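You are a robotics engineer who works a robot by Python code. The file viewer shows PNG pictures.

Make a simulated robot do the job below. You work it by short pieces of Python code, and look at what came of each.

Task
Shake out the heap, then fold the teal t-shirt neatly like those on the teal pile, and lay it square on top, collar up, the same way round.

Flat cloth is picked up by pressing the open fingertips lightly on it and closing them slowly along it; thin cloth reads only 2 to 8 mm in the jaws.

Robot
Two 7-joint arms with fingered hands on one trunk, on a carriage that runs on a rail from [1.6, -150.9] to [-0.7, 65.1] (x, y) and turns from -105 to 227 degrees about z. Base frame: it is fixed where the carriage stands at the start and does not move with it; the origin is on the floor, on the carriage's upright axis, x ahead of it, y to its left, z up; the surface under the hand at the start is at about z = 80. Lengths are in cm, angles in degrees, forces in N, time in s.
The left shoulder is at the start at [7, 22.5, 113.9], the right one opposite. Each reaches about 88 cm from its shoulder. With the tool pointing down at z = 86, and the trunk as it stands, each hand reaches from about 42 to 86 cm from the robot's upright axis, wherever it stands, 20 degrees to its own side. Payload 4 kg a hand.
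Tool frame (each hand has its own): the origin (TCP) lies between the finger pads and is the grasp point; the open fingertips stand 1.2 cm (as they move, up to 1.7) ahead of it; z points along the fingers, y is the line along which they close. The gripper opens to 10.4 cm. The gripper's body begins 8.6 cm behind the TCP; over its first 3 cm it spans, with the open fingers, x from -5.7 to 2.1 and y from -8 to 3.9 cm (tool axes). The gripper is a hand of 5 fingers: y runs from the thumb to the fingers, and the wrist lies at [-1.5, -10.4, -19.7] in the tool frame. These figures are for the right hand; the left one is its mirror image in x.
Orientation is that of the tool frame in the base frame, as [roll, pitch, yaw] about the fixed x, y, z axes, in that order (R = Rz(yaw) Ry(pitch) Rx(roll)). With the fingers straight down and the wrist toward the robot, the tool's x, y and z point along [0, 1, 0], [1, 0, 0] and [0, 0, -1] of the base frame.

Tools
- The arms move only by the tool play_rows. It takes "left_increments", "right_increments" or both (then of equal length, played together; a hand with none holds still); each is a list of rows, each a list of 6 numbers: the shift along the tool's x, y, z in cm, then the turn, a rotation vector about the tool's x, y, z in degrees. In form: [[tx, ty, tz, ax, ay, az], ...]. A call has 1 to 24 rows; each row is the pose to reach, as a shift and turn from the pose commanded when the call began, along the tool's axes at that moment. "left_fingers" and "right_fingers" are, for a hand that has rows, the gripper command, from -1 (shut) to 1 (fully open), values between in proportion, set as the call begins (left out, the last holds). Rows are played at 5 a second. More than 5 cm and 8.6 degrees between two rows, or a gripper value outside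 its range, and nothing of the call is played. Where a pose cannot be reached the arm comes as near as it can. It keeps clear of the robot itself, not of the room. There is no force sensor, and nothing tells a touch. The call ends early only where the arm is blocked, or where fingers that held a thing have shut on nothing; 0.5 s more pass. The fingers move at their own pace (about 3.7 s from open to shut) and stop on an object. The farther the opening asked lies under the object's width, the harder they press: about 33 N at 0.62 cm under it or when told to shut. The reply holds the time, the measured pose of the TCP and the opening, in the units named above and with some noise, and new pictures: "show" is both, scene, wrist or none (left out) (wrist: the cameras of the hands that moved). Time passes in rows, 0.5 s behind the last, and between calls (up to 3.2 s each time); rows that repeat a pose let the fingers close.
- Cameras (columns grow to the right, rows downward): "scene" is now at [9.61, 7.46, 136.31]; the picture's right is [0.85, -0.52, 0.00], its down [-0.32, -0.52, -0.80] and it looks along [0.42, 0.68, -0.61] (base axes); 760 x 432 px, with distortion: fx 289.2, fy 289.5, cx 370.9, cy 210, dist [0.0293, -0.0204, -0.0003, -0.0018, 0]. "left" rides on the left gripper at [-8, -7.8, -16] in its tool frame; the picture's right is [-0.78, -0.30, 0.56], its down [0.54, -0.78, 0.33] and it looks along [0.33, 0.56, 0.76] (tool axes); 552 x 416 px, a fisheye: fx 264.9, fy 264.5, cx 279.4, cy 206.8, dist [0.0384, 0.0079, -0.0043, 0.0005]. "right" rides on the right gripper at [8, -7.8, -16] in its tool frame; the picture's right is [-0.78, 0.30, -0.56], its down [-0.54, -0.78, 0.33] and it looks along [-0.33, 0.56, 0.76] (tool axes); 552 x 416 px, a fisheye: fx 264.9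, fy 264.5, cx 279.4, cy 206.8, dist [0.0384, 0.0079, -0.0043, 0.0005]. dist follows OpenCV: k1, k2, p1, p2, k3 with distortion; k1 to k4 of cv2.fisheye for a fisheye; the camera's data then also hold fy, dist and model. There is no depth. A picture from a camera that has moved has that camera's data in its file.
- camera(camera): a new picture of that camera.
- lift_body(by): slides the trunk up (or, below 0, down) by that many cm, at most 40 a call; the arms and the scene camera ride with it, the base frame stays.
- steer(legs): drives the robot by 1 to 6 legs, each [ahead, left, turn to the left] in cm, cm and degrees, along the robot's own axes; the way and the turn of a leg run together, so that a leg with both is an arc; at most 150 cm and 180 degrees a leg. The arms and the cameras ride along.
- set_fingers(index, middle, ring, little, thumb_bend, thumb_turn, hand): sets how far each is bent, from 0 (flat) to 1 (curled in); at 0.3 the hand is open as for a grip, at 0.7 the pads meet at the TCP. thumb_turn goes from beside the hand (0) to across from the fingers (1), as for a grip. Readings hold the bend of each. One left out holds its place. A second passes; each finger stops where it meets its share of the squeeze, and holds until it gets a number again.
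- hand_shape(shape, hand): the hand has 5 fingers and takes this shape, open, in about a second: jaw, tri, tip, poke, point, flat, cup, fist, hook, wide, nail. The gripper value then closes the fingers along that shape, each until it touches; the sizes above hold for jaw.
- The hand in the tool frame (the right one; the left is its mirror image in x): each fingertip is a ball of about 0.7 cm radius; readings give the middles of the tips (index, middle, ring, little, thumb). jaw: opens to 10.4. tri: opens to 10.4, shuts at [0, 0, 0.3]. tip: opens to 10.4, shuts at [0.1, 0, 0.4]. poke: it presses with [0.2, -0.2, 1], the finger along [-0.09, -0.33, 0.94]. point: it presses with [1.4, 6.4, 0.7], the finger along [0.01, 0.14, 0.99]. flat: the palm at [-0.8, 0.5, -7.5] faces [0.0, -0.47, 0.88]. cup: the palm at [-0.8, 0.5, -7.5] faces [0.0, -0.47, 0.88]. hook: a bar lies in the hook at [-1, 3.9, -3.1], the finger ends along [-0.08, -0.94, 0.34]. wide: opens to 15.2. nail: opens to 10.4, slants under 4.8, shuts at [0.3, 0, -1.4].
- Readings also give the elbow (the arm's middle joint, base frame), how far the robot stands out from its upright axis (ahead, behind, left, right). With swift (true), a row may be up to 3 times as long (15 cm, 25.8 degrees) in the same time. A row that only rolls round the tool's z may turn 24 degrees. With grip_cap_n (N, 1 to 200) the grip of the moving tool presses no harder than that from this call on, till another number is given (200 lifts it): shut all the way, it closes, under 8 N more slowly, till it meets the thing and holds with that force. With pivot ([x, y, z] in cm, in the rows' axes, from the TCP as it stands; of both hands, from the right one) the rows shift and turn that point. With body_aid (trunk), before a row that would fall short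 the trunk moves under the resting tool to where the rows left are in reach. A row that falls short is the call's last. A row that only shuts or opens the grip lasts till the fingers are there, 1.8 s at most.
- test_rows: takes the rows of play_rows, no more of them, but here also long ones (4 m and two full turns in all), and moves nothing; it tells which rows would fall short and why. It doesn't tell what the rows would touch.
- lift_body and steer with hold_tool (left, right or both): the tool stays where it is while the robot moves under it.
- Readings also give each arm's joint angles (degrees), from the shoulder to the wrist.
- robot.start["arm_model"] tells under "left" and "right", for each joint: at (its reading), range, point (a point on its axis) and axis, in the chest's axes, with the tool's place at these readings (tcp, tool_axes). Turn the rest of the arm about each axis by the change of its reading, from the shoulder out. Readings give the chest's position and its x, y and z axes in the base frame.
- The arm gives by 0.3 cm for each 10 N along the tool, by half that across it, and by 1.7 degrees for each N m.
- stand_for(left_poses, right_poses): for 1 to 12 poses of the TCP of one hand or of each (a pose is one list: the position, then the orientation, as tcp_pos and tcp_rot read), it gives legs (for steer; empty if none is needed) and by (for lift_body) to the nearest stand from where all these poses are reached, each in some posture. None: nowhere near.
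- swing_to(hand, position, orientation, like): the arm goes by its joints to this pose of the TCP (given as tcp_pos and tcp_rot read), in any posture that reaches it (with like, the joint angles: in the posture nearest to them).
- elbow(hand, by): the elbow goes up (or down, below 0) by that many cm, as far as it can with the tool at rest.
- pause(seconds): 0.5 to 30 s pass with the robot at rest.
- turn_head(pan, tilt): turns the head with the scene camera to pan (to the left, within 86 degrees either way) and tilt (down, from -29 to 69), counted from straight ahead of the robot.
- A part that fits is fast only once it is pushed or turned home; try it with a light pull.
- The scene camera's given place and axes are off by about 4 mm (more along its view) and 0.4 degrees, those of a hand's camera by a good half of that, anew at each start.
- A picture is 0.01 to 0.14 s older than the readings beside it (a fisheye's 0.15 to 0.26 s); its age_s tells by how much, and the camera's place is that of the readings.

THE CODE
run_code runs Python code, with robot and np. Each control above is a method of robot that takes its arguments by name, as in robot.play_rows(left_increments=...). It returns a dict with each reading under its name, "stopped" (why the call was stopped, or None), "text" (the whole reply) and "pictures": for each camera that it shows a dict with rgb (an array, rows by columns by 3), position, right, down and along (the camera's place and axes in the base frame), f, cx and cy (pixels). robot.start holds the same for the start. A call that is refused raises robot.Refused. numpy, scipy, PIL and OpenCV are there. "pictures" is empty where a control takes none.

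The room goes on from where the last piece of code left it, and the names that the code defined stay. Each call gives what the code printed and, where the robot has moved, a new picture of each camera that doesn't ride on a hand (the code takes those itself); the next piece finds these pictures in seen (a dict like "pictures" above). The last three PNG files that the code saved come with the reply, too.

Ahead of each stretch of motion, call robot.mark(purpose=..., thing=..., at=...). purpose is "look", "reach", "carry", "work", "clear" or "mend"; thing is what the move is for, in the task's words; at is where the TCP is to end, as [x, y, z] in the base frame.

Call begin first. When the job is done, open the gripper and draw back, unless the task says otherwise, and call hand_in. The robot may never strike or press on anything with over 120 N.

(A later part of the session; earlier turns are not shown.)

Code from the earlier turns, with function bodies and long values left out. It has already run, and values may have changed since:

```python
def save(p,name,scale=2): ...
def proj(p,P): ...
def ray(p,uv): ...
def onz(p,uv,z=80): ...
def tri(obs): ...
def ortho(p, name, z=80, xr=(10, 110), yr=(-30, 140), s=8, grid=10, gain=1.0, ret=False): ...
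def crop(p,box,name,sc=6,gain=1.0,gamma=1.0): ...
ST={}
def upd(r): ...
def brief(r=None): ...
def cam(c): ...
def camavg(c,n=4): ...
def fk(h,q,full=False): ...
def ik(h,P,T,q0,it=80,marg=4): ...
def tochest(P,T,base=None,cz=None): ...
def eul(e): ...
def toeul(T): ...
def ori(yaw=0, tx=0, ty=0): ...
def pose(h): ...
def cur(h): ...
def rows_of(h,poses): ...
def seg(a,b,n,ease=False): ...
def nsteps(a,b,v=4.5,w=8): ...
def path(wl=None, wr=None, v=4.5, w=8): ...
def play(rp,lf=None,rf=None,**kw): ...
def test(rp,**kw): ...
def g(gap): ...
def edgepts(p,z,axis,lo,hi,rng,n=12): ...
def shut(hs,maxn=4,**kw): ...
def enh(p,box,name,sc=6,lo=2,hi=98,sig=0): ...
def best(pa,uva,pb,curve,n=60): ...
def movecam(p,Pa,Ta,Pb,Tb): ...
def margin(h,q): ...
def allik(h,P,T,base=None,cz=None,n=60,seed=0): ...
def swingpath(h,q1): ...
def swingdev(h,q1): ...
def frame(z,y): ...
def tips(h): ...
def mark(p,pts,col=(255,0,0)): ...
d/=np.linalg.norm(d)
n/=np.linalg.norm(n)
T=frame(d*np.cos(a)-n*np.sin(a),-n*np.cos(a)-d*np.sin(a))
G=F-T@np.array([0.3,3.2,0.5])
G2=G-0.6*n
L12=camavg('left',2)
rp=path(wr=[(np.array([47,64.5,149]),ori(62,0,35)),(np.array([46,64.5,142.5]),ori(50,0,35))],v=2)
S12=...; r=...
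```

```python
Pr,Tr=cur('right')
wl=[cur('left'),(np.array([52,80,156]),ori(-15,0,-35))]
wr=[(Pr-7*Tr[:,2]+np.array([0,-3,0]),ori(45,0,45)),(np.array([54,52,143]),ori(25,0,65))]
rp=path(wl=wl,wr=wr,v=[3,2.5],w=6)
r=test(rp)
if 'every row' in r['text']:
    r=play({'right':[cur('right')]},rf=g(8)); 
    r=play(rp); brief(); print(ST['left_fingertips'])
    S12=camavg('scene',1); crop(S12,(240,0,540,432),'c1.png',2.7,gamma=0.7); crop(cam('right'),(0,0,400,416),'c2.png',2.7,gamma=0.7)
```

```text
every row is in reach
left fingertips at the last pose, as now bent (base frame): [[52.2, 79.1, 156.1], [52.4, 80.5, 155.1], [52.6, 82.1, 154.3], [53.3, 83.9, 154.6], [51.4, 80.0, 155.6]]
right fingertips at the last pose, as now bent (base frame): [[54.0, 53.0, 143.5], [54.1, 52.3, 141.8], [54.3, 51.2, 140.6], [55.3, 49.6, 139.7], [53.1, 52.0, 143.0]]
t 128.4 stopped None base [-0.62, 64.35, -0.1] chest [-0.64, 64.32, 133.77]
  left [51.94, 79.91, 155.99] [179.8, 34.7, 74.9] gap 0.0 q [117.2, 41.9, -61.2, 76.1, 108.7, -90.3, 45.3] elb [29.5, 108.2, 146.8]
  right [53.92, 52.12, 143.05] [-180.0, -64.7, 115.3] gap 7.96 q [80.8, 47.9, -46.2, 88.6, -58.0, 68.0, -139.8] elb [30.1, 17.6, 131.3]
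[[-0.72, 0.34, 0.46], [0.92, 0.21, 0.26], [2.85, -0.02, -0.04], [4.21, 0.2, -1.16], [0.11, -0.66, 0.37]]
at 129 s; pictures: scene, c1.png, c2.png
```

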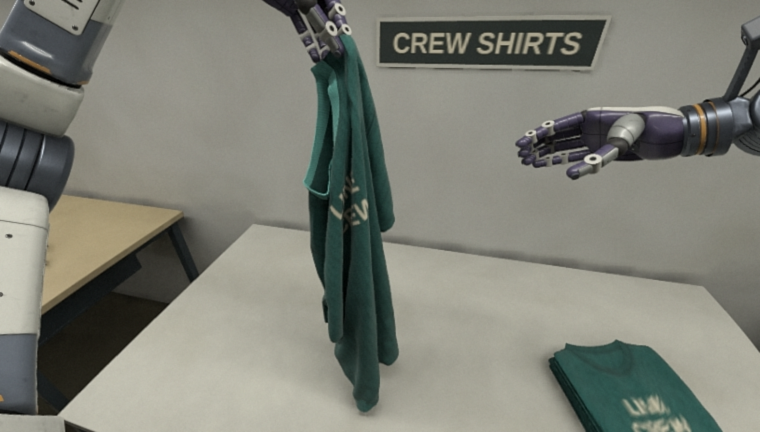

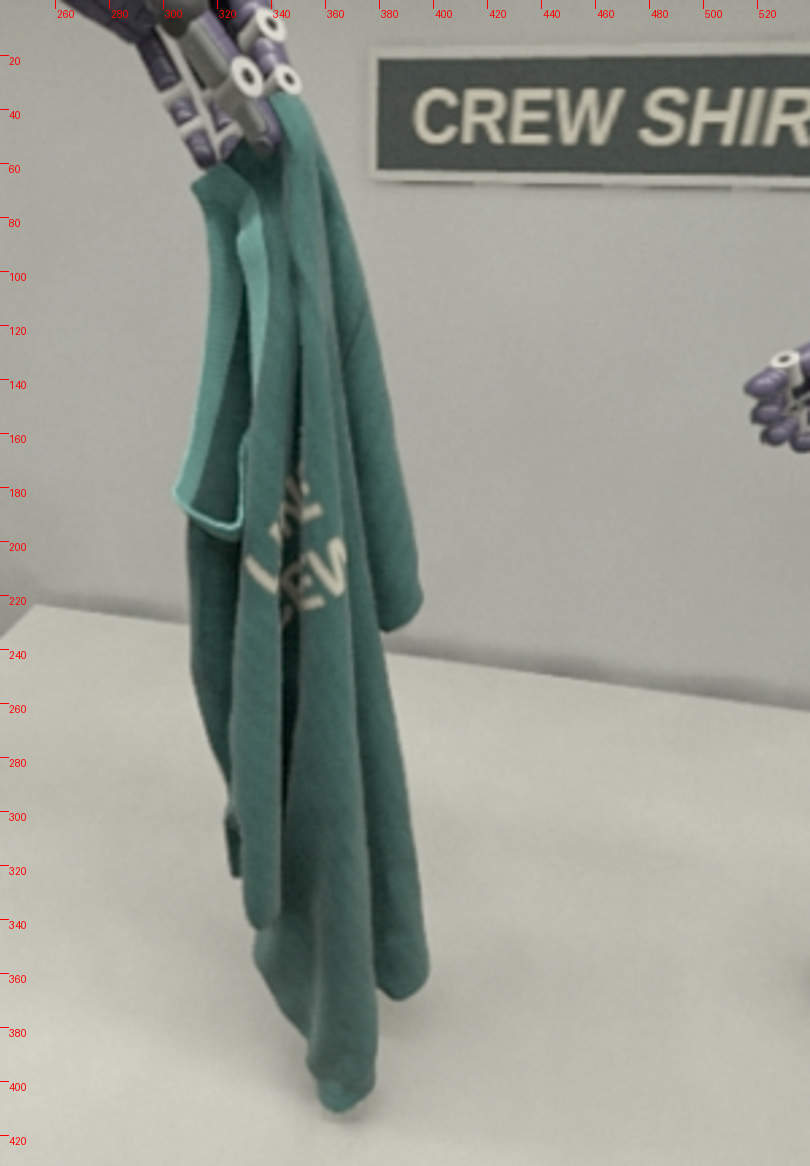

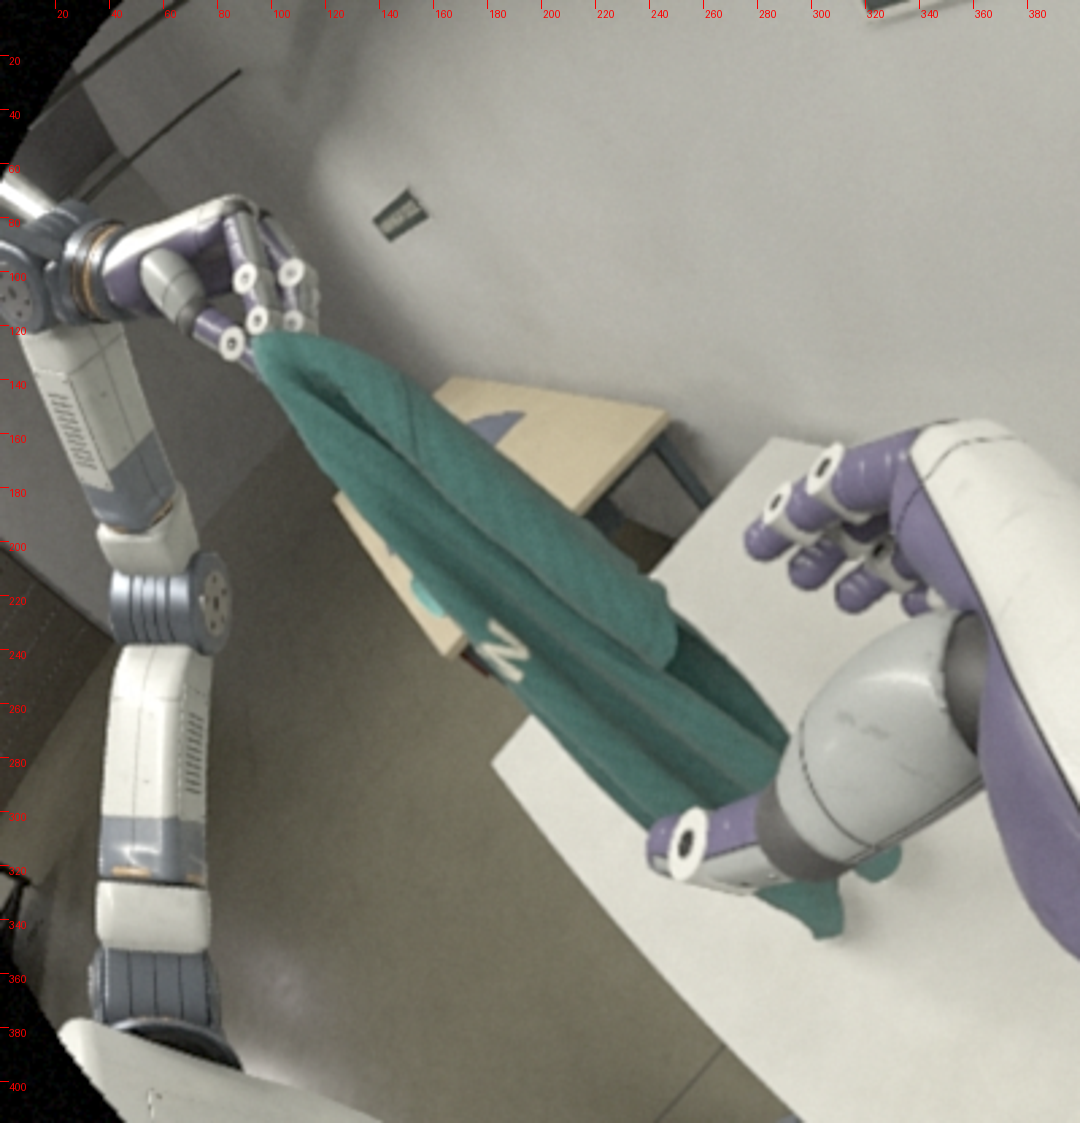

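```python
S13=camavg('scene',2); R13=camavg('right',2); LP13=pose('left')
rp={'left':seg(cur('left'),(np.array([48,77,157]),ori(-60,0,-35)),11,True),'right':seg(cur('right'),(np.array([57,62,144]),ori(42,0,68)),11,True)}
r=test(rp)
if 'every row' in r['text']:
    robot.mark(purpose='reach',thing="t-shirt's shoulder on my right",at=[51,72,145])
    r=play(rp); brief()
    S14=camavg('scene',2); R14=camavg('right',3)
    crop(S14,(260,0,520,432),'c1.png',2.6,gamma=0.7); crop(R14,(40,60,360,380),'c2.png',3.5,gamma=0.7)
```

```text
every row is in reach
left fingertips at the last pose, as now bent (base frame): [[47.4, 76.2, 157.0], [48.7, 77.0, 156.2], [50.0, 78.1, 155.4], [51.7, 78.9, 155.6], [47.6, 77.4, 156.6]]
right fingertips at the last pose, as now bent (base frame): [[60.0, 65.8, 144.4], [60.4, 65.3, 142.8], [61.1, 64.6, 141.4], [62.4, 63.2, 140.6], [53.1, 59.2, 143.9]]
t 133.8 stopped None base [-0.62, 64.36, -0.1] chest [-0.65, 64.33, 133.87]
  left [47.99, 76.91, 156.99] [179.8, 34.6, 30.0] gap 0.0 q [114.4, 25.9, -53.4, 52.0, 126.4, -109.3, 9.9] elb [34.3, 100.3, 147.9]
  right [56.89, 62.19, 144.07] [180.0, -68.2, 132.4] gap 7.96 q [85.7, 25.0, -47.9, 64.9, -54.1, 78.1, -152.2] elb [37.8, 28.8, 132.9]
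at 134 s; pictures: scene, c1.png, c2.png
```

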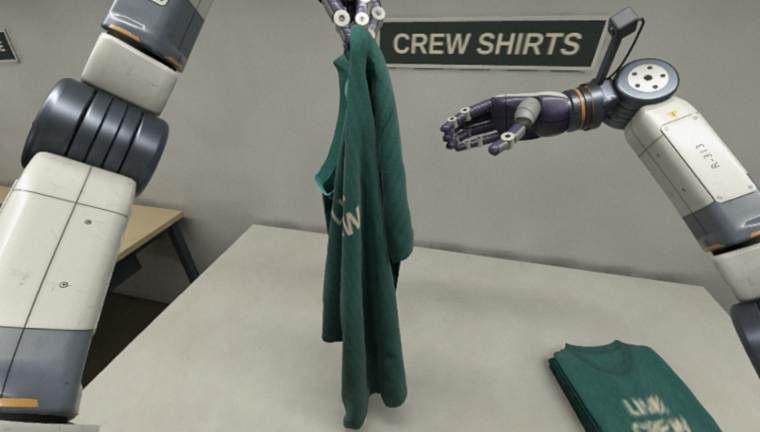

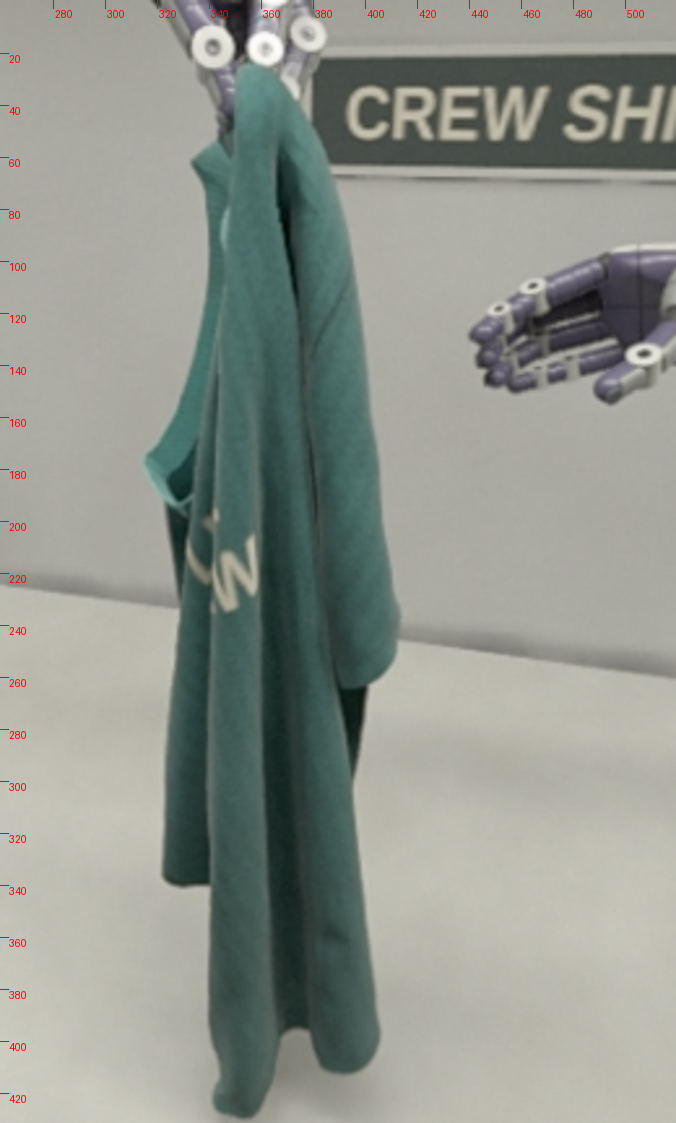

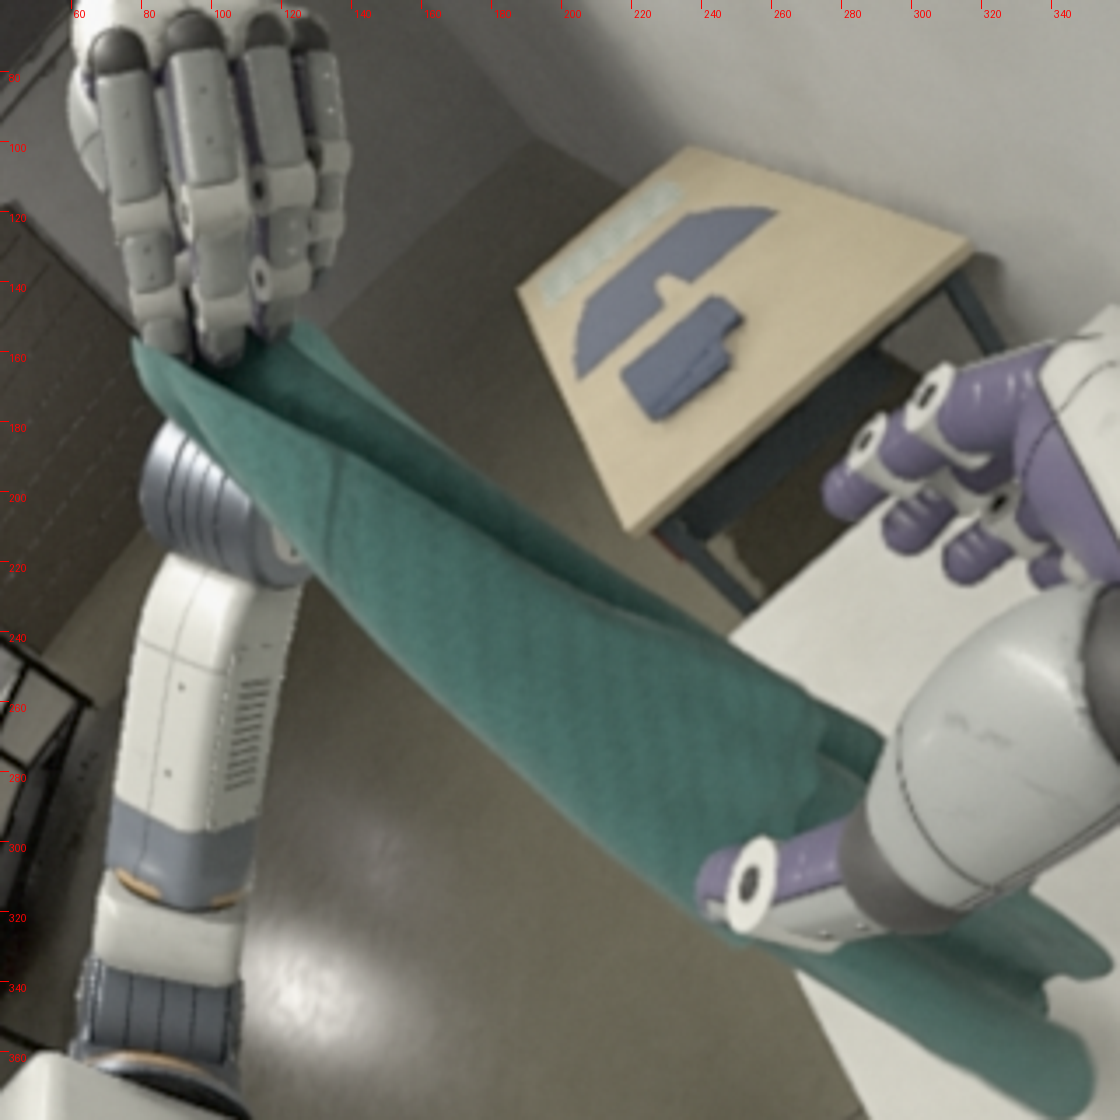

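```python
S14=camavg('scene',2); R14=camavg('right',3)
Pb,Tb=pose('left'); R13m=movecam(R13,*LP13,Pb,Tb)
enh(R14,(70,140,300,340),'c1.png',5); enh(R13,(85,115,270,265),'c2.png',6); enh(S14,(340,20,425,270),'c3.png',4.5)
```

```text
at 136 s; pictures: c1.png, c2.png, c3.png
```

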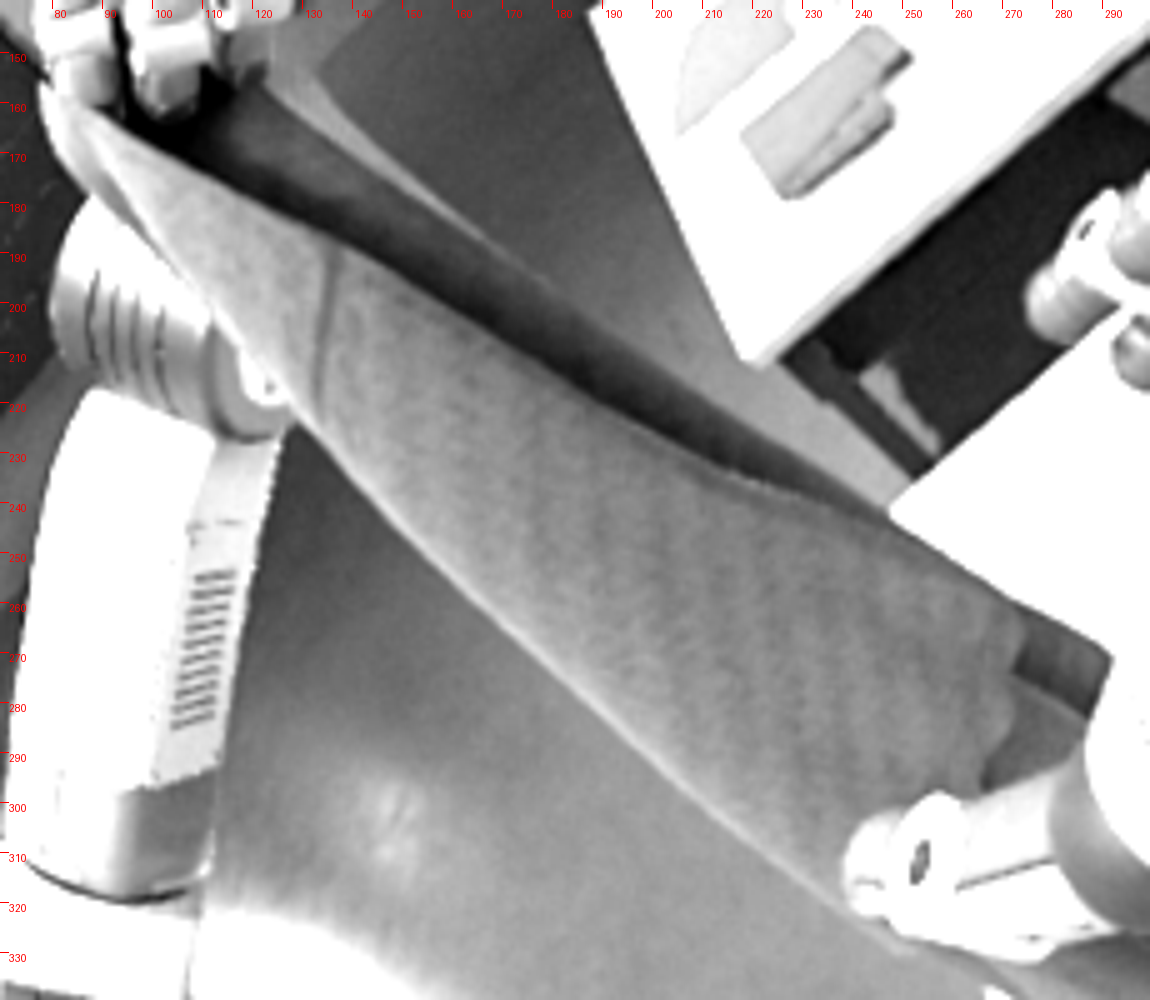

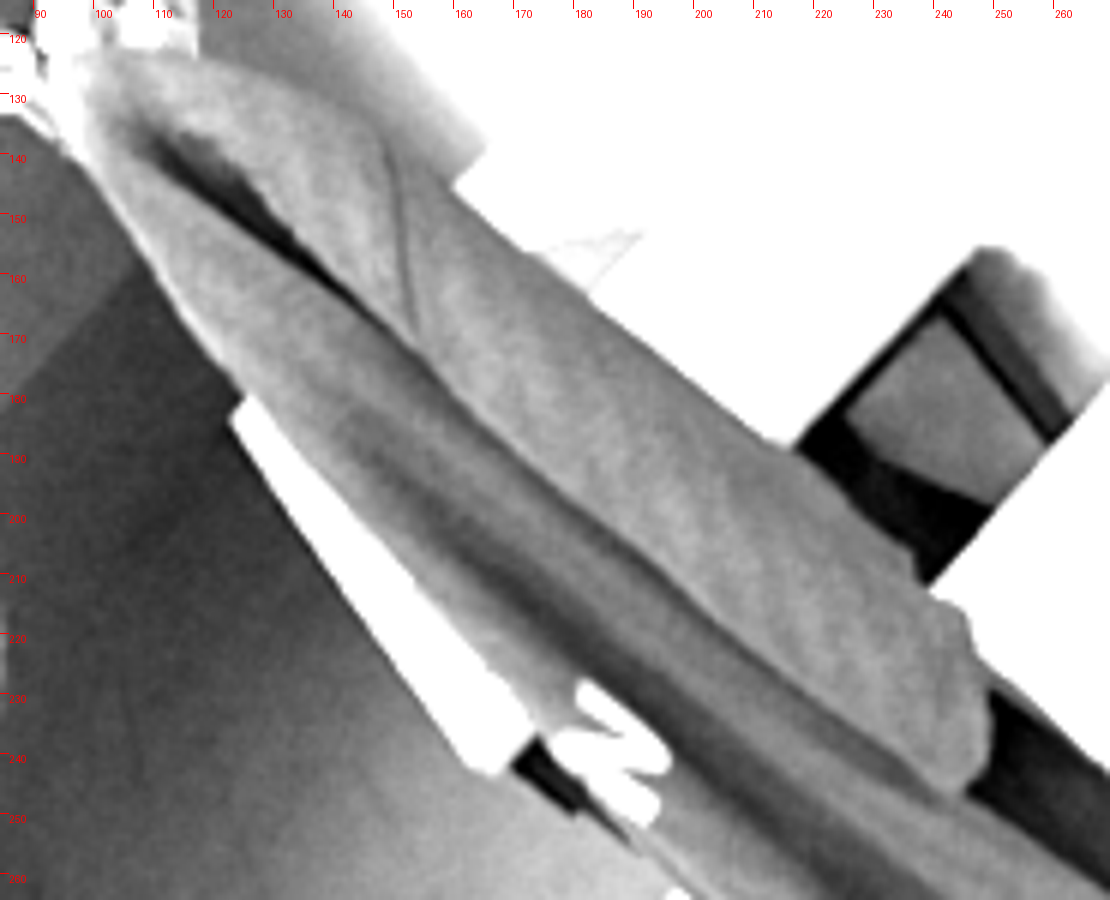

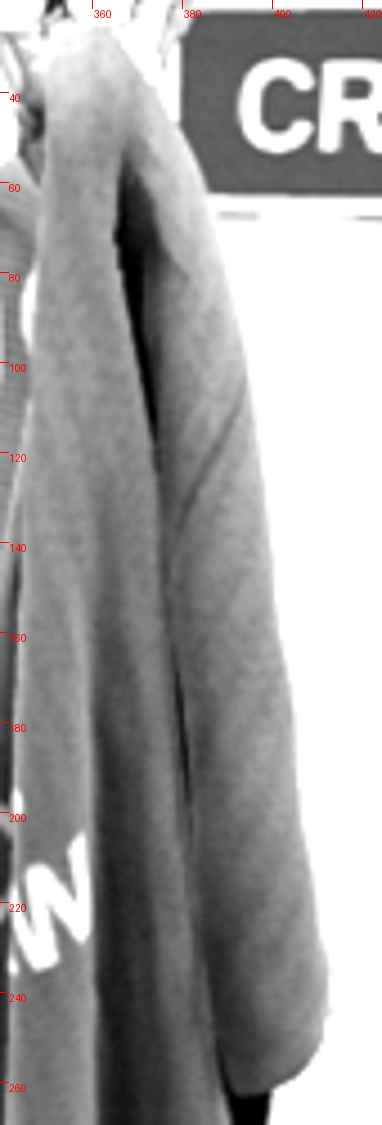

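```python
seam14=[(136.5,189),(135,200),(133.5,212),(132.5,224)]
for uv in[(148.5,138),(151,148),(152,158),(153,168)]: print('R13',uv,best(R13m,uv,R14,seam14))
for uv in[(393.5,105),(391,112),(386,121),(380,131)]: print('S14',uv,best(S14,uv,R14,seam14),best(S14,uv,R13m,[(148.5,138),(151,148),(152,158),(153,168),(155,174)]))
edge14=[(88,162),(112,176),(136.5,188),(170,208),(210,232),(246,245)]
for uv in[(125,125),(148,136),(175,160),(205,183)]: print('edge',uv,best(R13m,uv,R14,edge14))
print('collar back',best(S14,(334,62),R14,[(124,152),(130,156),(145,172)]),best(S14,(340,110),R14,[(130,156),(145,172),(180,198),(220,226)]))
print(R14['position'])
```

```text
R13 (148.5, 138) (array([ 49.7,  72.4, 151.4]), array([135.3, 197.9]), np.float64(0.07))
R13 (151, 148) (array([ 48.2,  72.1, 150.3]), array([133.2, 216.1]), np.float64(0.02))
R13 (152, 158) (array([ 47.3,  72.5, 149.5]), array([132.5, 224. ]), np.float64(1.89))
R13 (153, 168) (array([ 46.8,  73.3, 148.8]), array([132.5, 224. ]), np.float64(6.06))
S14 (393.5, 105) (array([ 47.4,  72.3, 149.7]), array([132.5, 224. ]), np.float64(0.03)) (array([ 47.7,  72.4, 149.7]), array([151.6, 154.3]), np.float64(0.05))
S14 (391, 112) (array([ 47.1,  72.6, 149.3]), array([132.5, 224. ]), np.float64(3.09)) (array([ 47.1,  72.5, 149. ]), array([152.2, 160.4]), np.float64(0.1))
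S14 (386, 121) (array([ 46.7,  73.3, 148.7]), array([132.5, 224. ]), np.float64(6.59)) (array([ 46.6,  73. , 148.1]), array([153.2, 168.7]), np.float64(0.03))
S14 (380, 131) (array([ 46.2,  74. , 148.1]), array([132.5, 224. ]), np.float64(10.19)) (array([ 46.9,  73.8, 147. ]), array([155., 174.]), np.float64(1.21))
edge (125, 125) (array([ 49.2,  73.6, 155. ]), array([106.3, 172.7]), np.float64(0.48))
edge (148, 136) (array([ 50.5,  72.8, 151.5]), array([140.5, 190.4]), np.float64(0.38))
edge (175, 160) (array([ 51.5,  72.9, 145.6]), array([189. , 219.4]), np.float64(0.39))
edge (205, 183) (array([ 53.5,  73. , 138.5]), array([242.9, 243.9]), np.float64(0.12))
collar back (array([ 50.1,  80.2, 153.7]), array([129.7, 155.8]), np.float64(0.04)) (array([ 50.4,  79.9, 148.1]), array([163.4, 185.7]), np.float64(0.08))
[ 59.12  48.2  157.43]
at 136 s; pictures: none, as the robot has not moved
```

```python
T=ori(57,0,78); F=np.array([48.7,75.1,148.6]); G=F-T@np.array([-0.3,3.4,0.5]); d=np.array([-1,0.05,0])
rp=path(wr=[(G-6.5*d,T),(G,T)],v=[2.5,2]); print(G); r=test(rp)
if 'every row' in r['text']:
    r=play(rp,rf=g(5.4)); brief(); print(tips('right').round(1))
    S15=camavg('scene',1); R15=camavg('right',2)
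    crop(mark(S15,tips('right')),(320,10,480,200),'c1.png',5,gamma=0.7); crop(R15,(140,120,380,360),'c2.png',4,gamma=0.7)
```

```text
[ 47.20608826  72.01612243 148.99740013]
every row is in reach
right fingertips at the last pose, as now bent (base frame): [[49.2, 76.4, 149.5], [49.5, 76.2, 147.9], [50.1, 75.8, 146.3], [51.6, 74.9, 145.1], [44.2, 68.3, 149.0]]
t 137.9 stopped None base [-0.62, 64.36, -0.1] chest [-0.66, 64.28, 133.98]
  left [47.97, 76.91, 156.99] [179.8, 34.6, 30.1] gap 0.0 q [114.2, 26.2, -53.3, 52.4, 126.5, -109.2, 10.0] elb [34.3, 100.4, 147.9]
  right [47.03, 72.13, 149.0] [-178.5, -78.2, 145.8] gap 5.34 q [85.4, 14.9, -47.2, 72.7, -46.5, 73.5, -142.9] elb [39.6, 34.5, 132.7]
[[ 48.5  75.2 149.5]
 [ 48.7  75.1 147.8]
 [ 49.4  74.7 146.2]
 [ 50.7  74.1 145.2]
 [ 45.   69.4 149. ]]
at 138 s; pictures: scene, c1.png, c2.png
```

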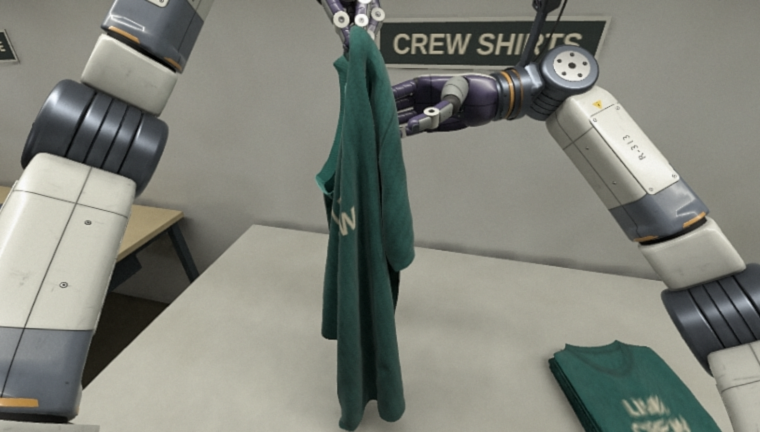

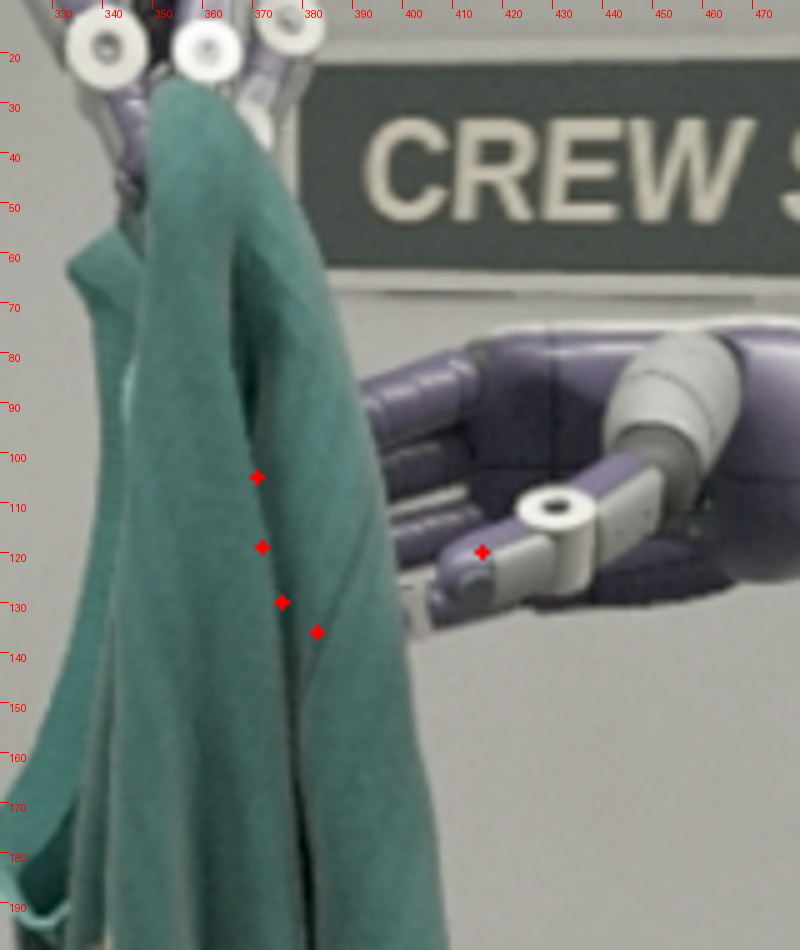

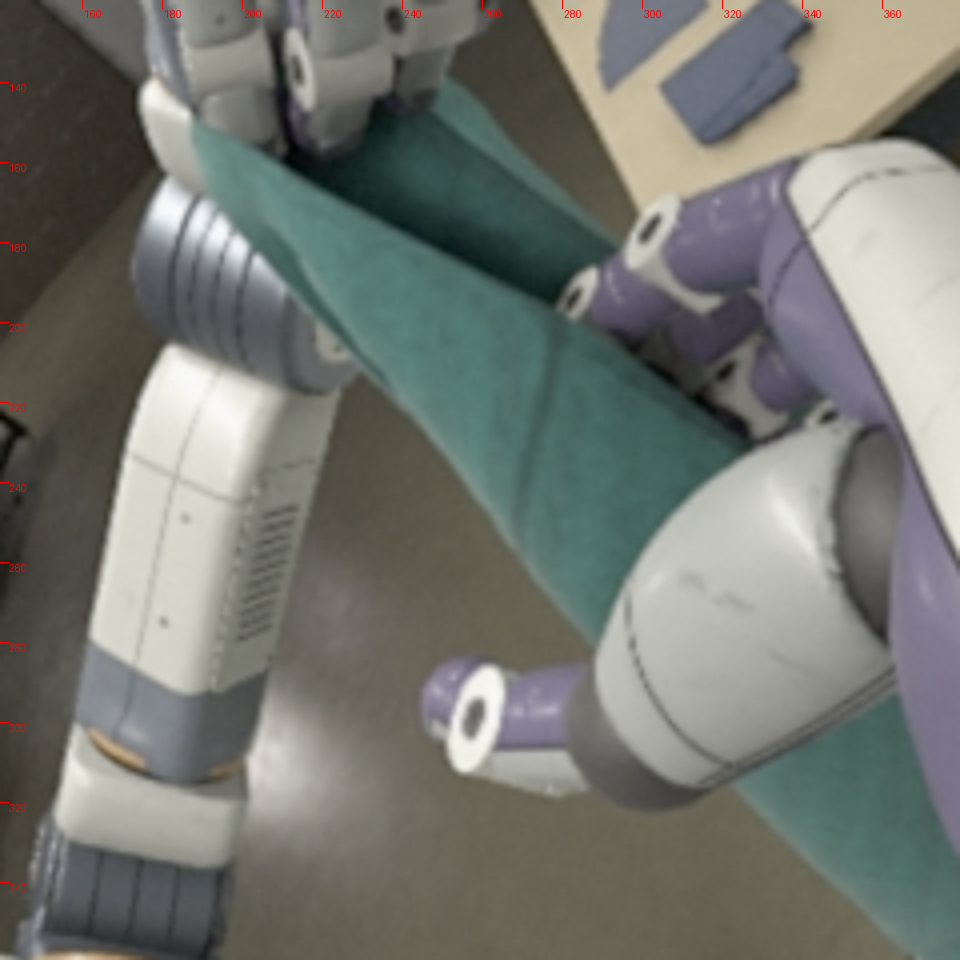

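```python
shut(['right']); brief()
S15=camavg('scene',1); R15=camavg('right',2)
crop(mark(S15,tips('right')),(320,10,480,200),'c1.png',5,gamma=0.7); crop(R15,(140,120,380,360),'c2.png',4,gamma=0.7)
```

```text
right gap 0.0 [0.7, 0.71, 0.72, 0.72, 0.7, 1.0] [[0.76, 0.24, 0.41], [-1.18, 0.18, 0.43], [-2.88, 0.02, 0.03], [-4.23, 0.25, -1.2], [-0.19, -0.49, 0.29]]
t 143.9 stopped None base [-0.62, 64.36, -0.1] chest [-0.63, 64.33, 133.98]
  left [48.0, 76.96, 156.97] [179.8, 34.6, 30.1] gap 0.0 q [114.2, 26.2, -53.3, 52.5, 126.4, -109.2, 10.0] elb [34.3, 100.4, 147.9]
  right [47.08, 72.14, 149.02] [-178.5, -78.2, 145.8] gap 0.0 q [85.4, 14.9, -47.2, 72.6, -46.5, 73.6, -143.0] elb [39.6, 34.5, 132.7]
at 144 s; pictures: scene, c1.png, c2.png
```

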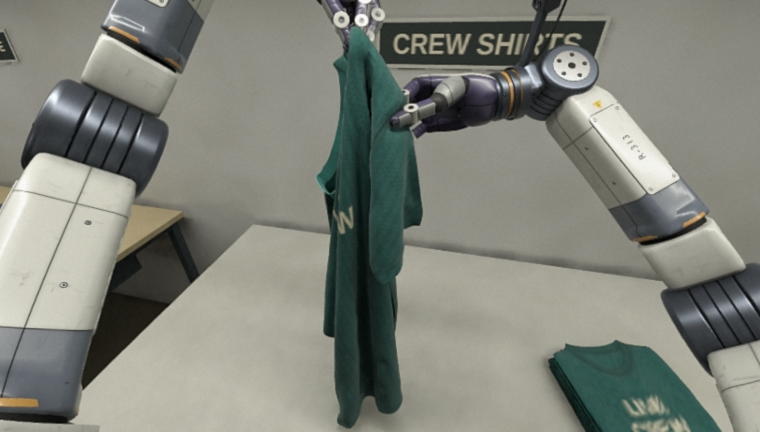

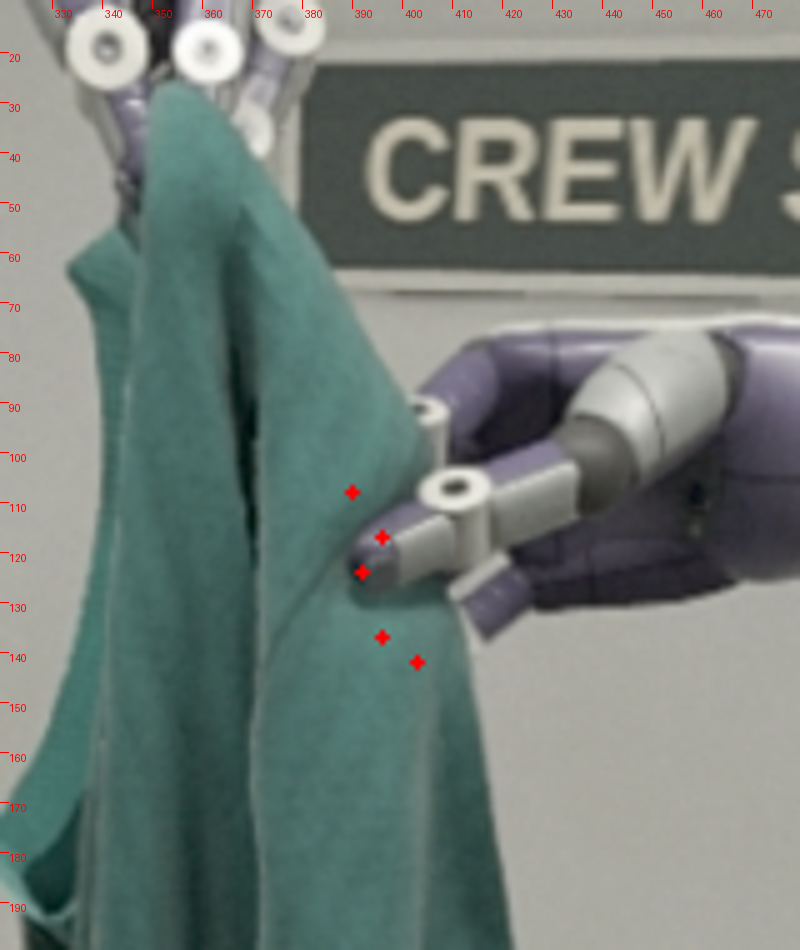

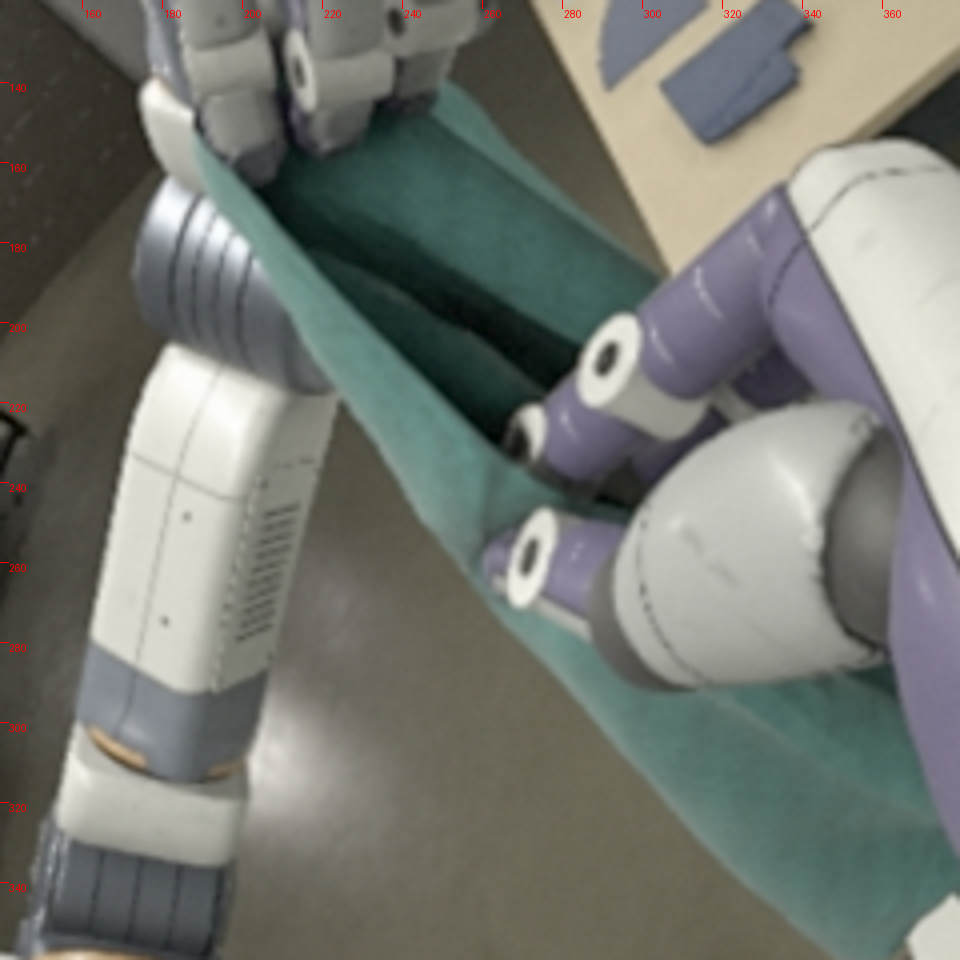

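```python
rp1=path(wl=[(np.array([48.5,77.5,153]),ori(-45,0,-45))],wr=[(np.array([48.5,69.5,157]),ori(40,0,55))],v=2,w=6)
r=test(rp1)
if 'every row' in r['text']:
    robot.mark(purpose='clear',thing='let go of the neck',at=[48.5,77.5,153])
    r=play(rp1); print(ST['right_fingertips'])
    r=play({'left':[cur('left')]},lf=g(8))
    rp=path(wl=[(np.array([52,86,153]),ori(-35,0,-50)),(np.array([52,94,135]),ori(-20,0,-70))],wr=[(np.array([49,69,159]),ori(35,0,50)),(np.array([50,68,162]),ori(25,0,40))],v=3.5,w=6)
    r=test(rp)
    if 'every row' in r['text']:
        robot.mark(purpose='reach',thing="t-shirt's other shoulder",at=[52,76,122])
        r=play(rp); brief(); print(ST['right_fingertips'])
    S16=camavg('scene',1); L16=camavg('left',1)
    crop(S16,(260,0,560,432),'c1.png',2.6,gamma=0.7); crop(L16,(200,0,552,416),'c2.png',2.8,gamma=0.7)
```

```text
every row is in reach
left fingertips at the last pose, as now bent (base frame): [[48.2, 76.6, 153.1], [49.1, 77.6, 152.1], [49.9, 78.9, 151.0], [51.4, 80.0, 150.9], [48.1, 77.7, 152.7]]
right fingertips at the last pose, as now bent (base frame): [[48.1, 70.4, 157.4], [48.7, 69.6, 155.9], [49.4, 68.5, 154.8], [50.7, 67.2, 154.3], [47.9, 69.5, 156.7]]
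[[0.73, 0.3, 0.38], [-1.07, 0.17, 0.57], [-2.88, 0.02, 0.03], [-4.23, 0.25, -1.2], [-0.19, -0.49, 0.29]]
every row is in reach
left fingertips at the last pose, as now bent (base frame): [[56.3, 91.8, 135.4], [56.5, 92.4, 133.8], [56.9, 93.2, 132.4], [57.3, 95.0, 131.6], [47.5, 95.4, 134.9]]
right fingertips at the last pose, as now bent (base frame): [[49.8, 69.0, 162.2], [50.3, 67.8, 161.0], [50.8, 66.3, 160.2], [51.8, 64.7, 160.3], [49.4, 68.0, 161.7]]
t 153.3 stopped None base [-0.62, 64.35, -0.1] chest [-0.61, 64.27, 134.0]
  left [52.06, 93.92, 135.01] [179.4, 69.6, 69.7] gap 8.12 q [65.7, 70.7, -46.4, 84.9, 143.8, -70.1, 15.4] elb [18.4, 118.4, 130.1]
  right [49.82, 68.15, 162.09] [180.0, -39.8, 115.2] gap 0.0 q [122.1, 16.5, -59.7, 61.1, -70.6, 85.3, -129.6] elb [33.8, 33.8, 152.4]
[[0.73, 0.3, 0.38], [-1.07, 0.17, 0.57], [-2.88, 0.02, 0.03], [-4.23, 0.25, -1.2], [-0.19, -0.49, 0.29]]
at 154 s; pictures: scene, c1.png, c2.png
```

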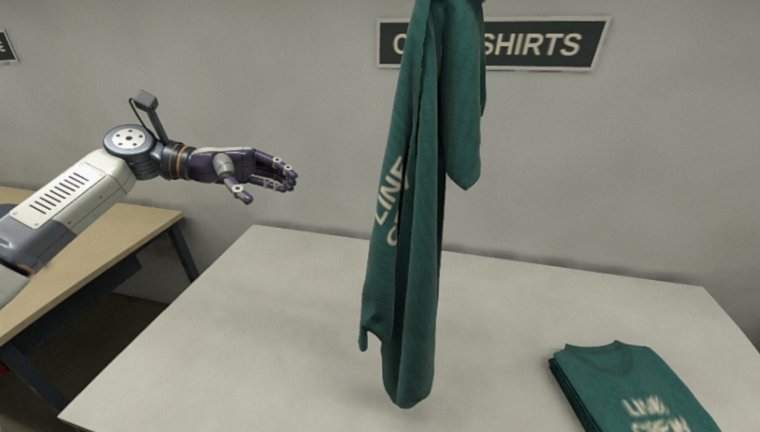

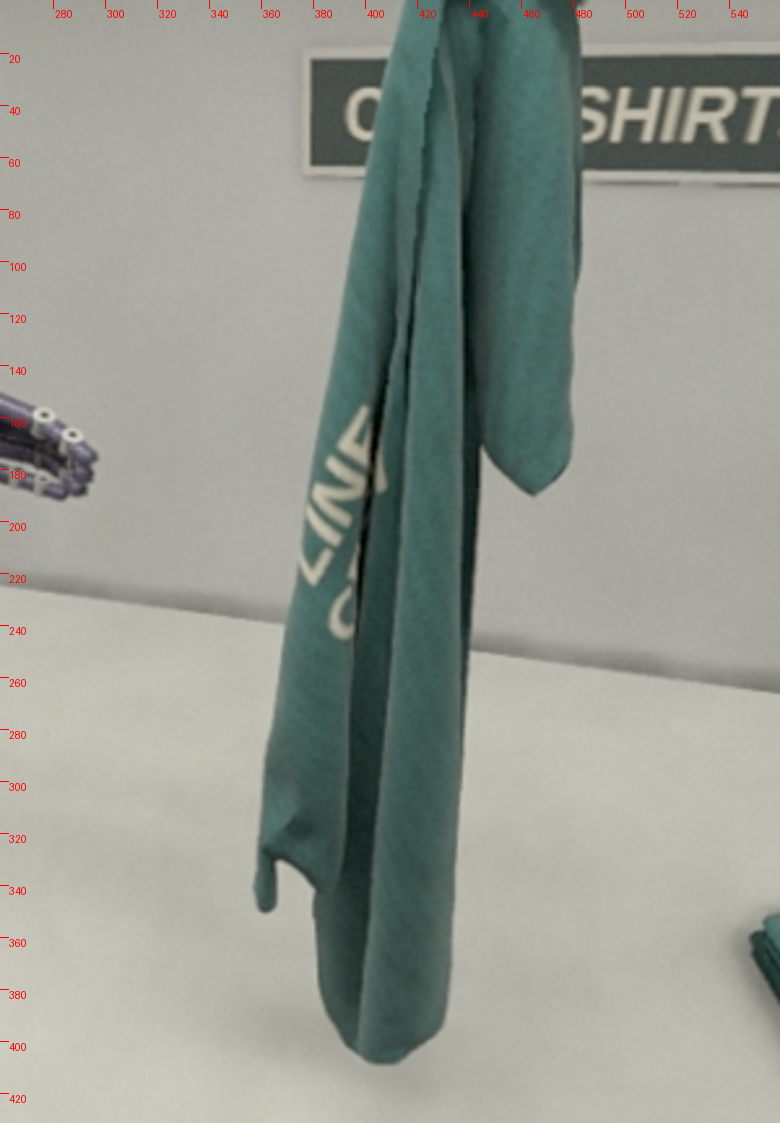

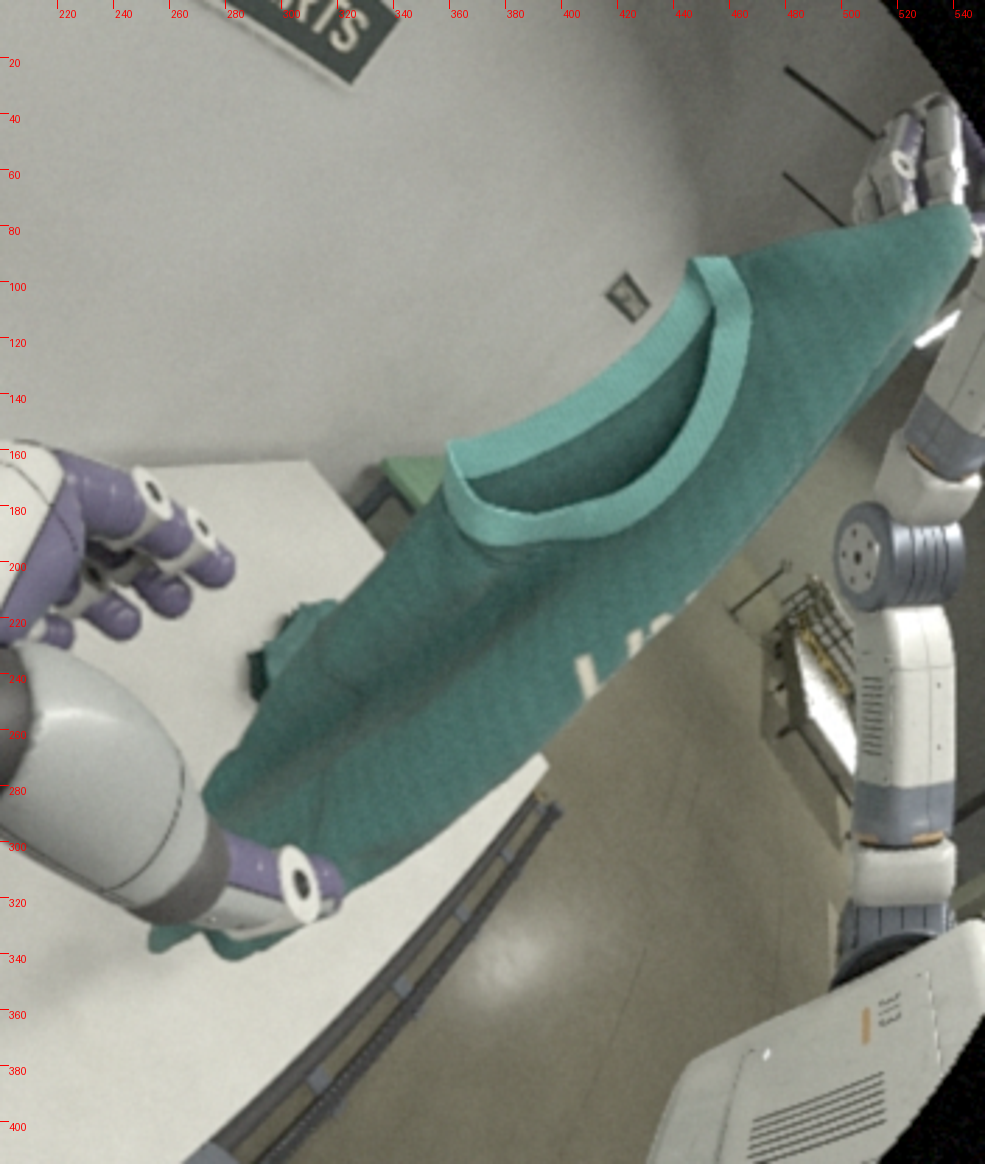

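```python
S16=camavg('scene',2); L16=camavg('left',3); RP16=pose('right')
for yr,P in((65,[47,69,160]),(58,[47,69,160])):
    rp={'left':seg(cur('left'),(np.array([53,87,123]),ori(-35,0,-70)),10,True),'right':seg(cur('right'),(np.array(P,float),ori(yr,0,40)),10,True)}
    r=test(rp)
    if 'every row' in r['text']:
        r=play(rp); brief()
        S17=camavg('scene',2); L17=camavg('left',3)
        crop(S17,(260,0,560,432),'c1.png',2.6,gamma=0.7); crop(L17,(200,0,552,416),'c2.png',2.8,gamma=0.7); enh(L16,(270,140,420,320),'c3.png',5)
        break
```

```text
every row is in reach
left fingertips at the last pose, as now bent (base frame): [[56.6, 83.8, 123.4], [57.0, 84.3, 121.8], [57.6, 85.0, 120.4], [58.5, 86.6, 119.6], [49.0, 89.5, 122.9]]
right fingertips at the last pose, as now bent (base frame): [[46.3, 69.8, 160.2], [47.4, 69.1, 159.0], [48.8, 68.3, 158.2], [50.6, 67.7, 158.3], [46.6, 68.7, 159.7]]
t 160.6 stopped None base [-0.62, 64.36, -0.1] chest [-0.64, 64.32, 133.87]
  left [53.09, 86.96, 122.97] [179.7, 70.0, 54.7] gap 8.12 q [59.4, 56.9, -52.0, 77.6, 143.0, -75.1, -0.1] elb [24.1, 114.4, 124.8]
  right [46.93, 69.17, 160.07] [180.0, -40.2, 155.1] gap 0.0 q [119.3, 1.6, -50.6, 33.2, -56.5, 104.8, -168.2] elb [35.4, 42.4, 151.6]
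at 161 s; pictures: scene, c1.png, c2.png, c3.png
```

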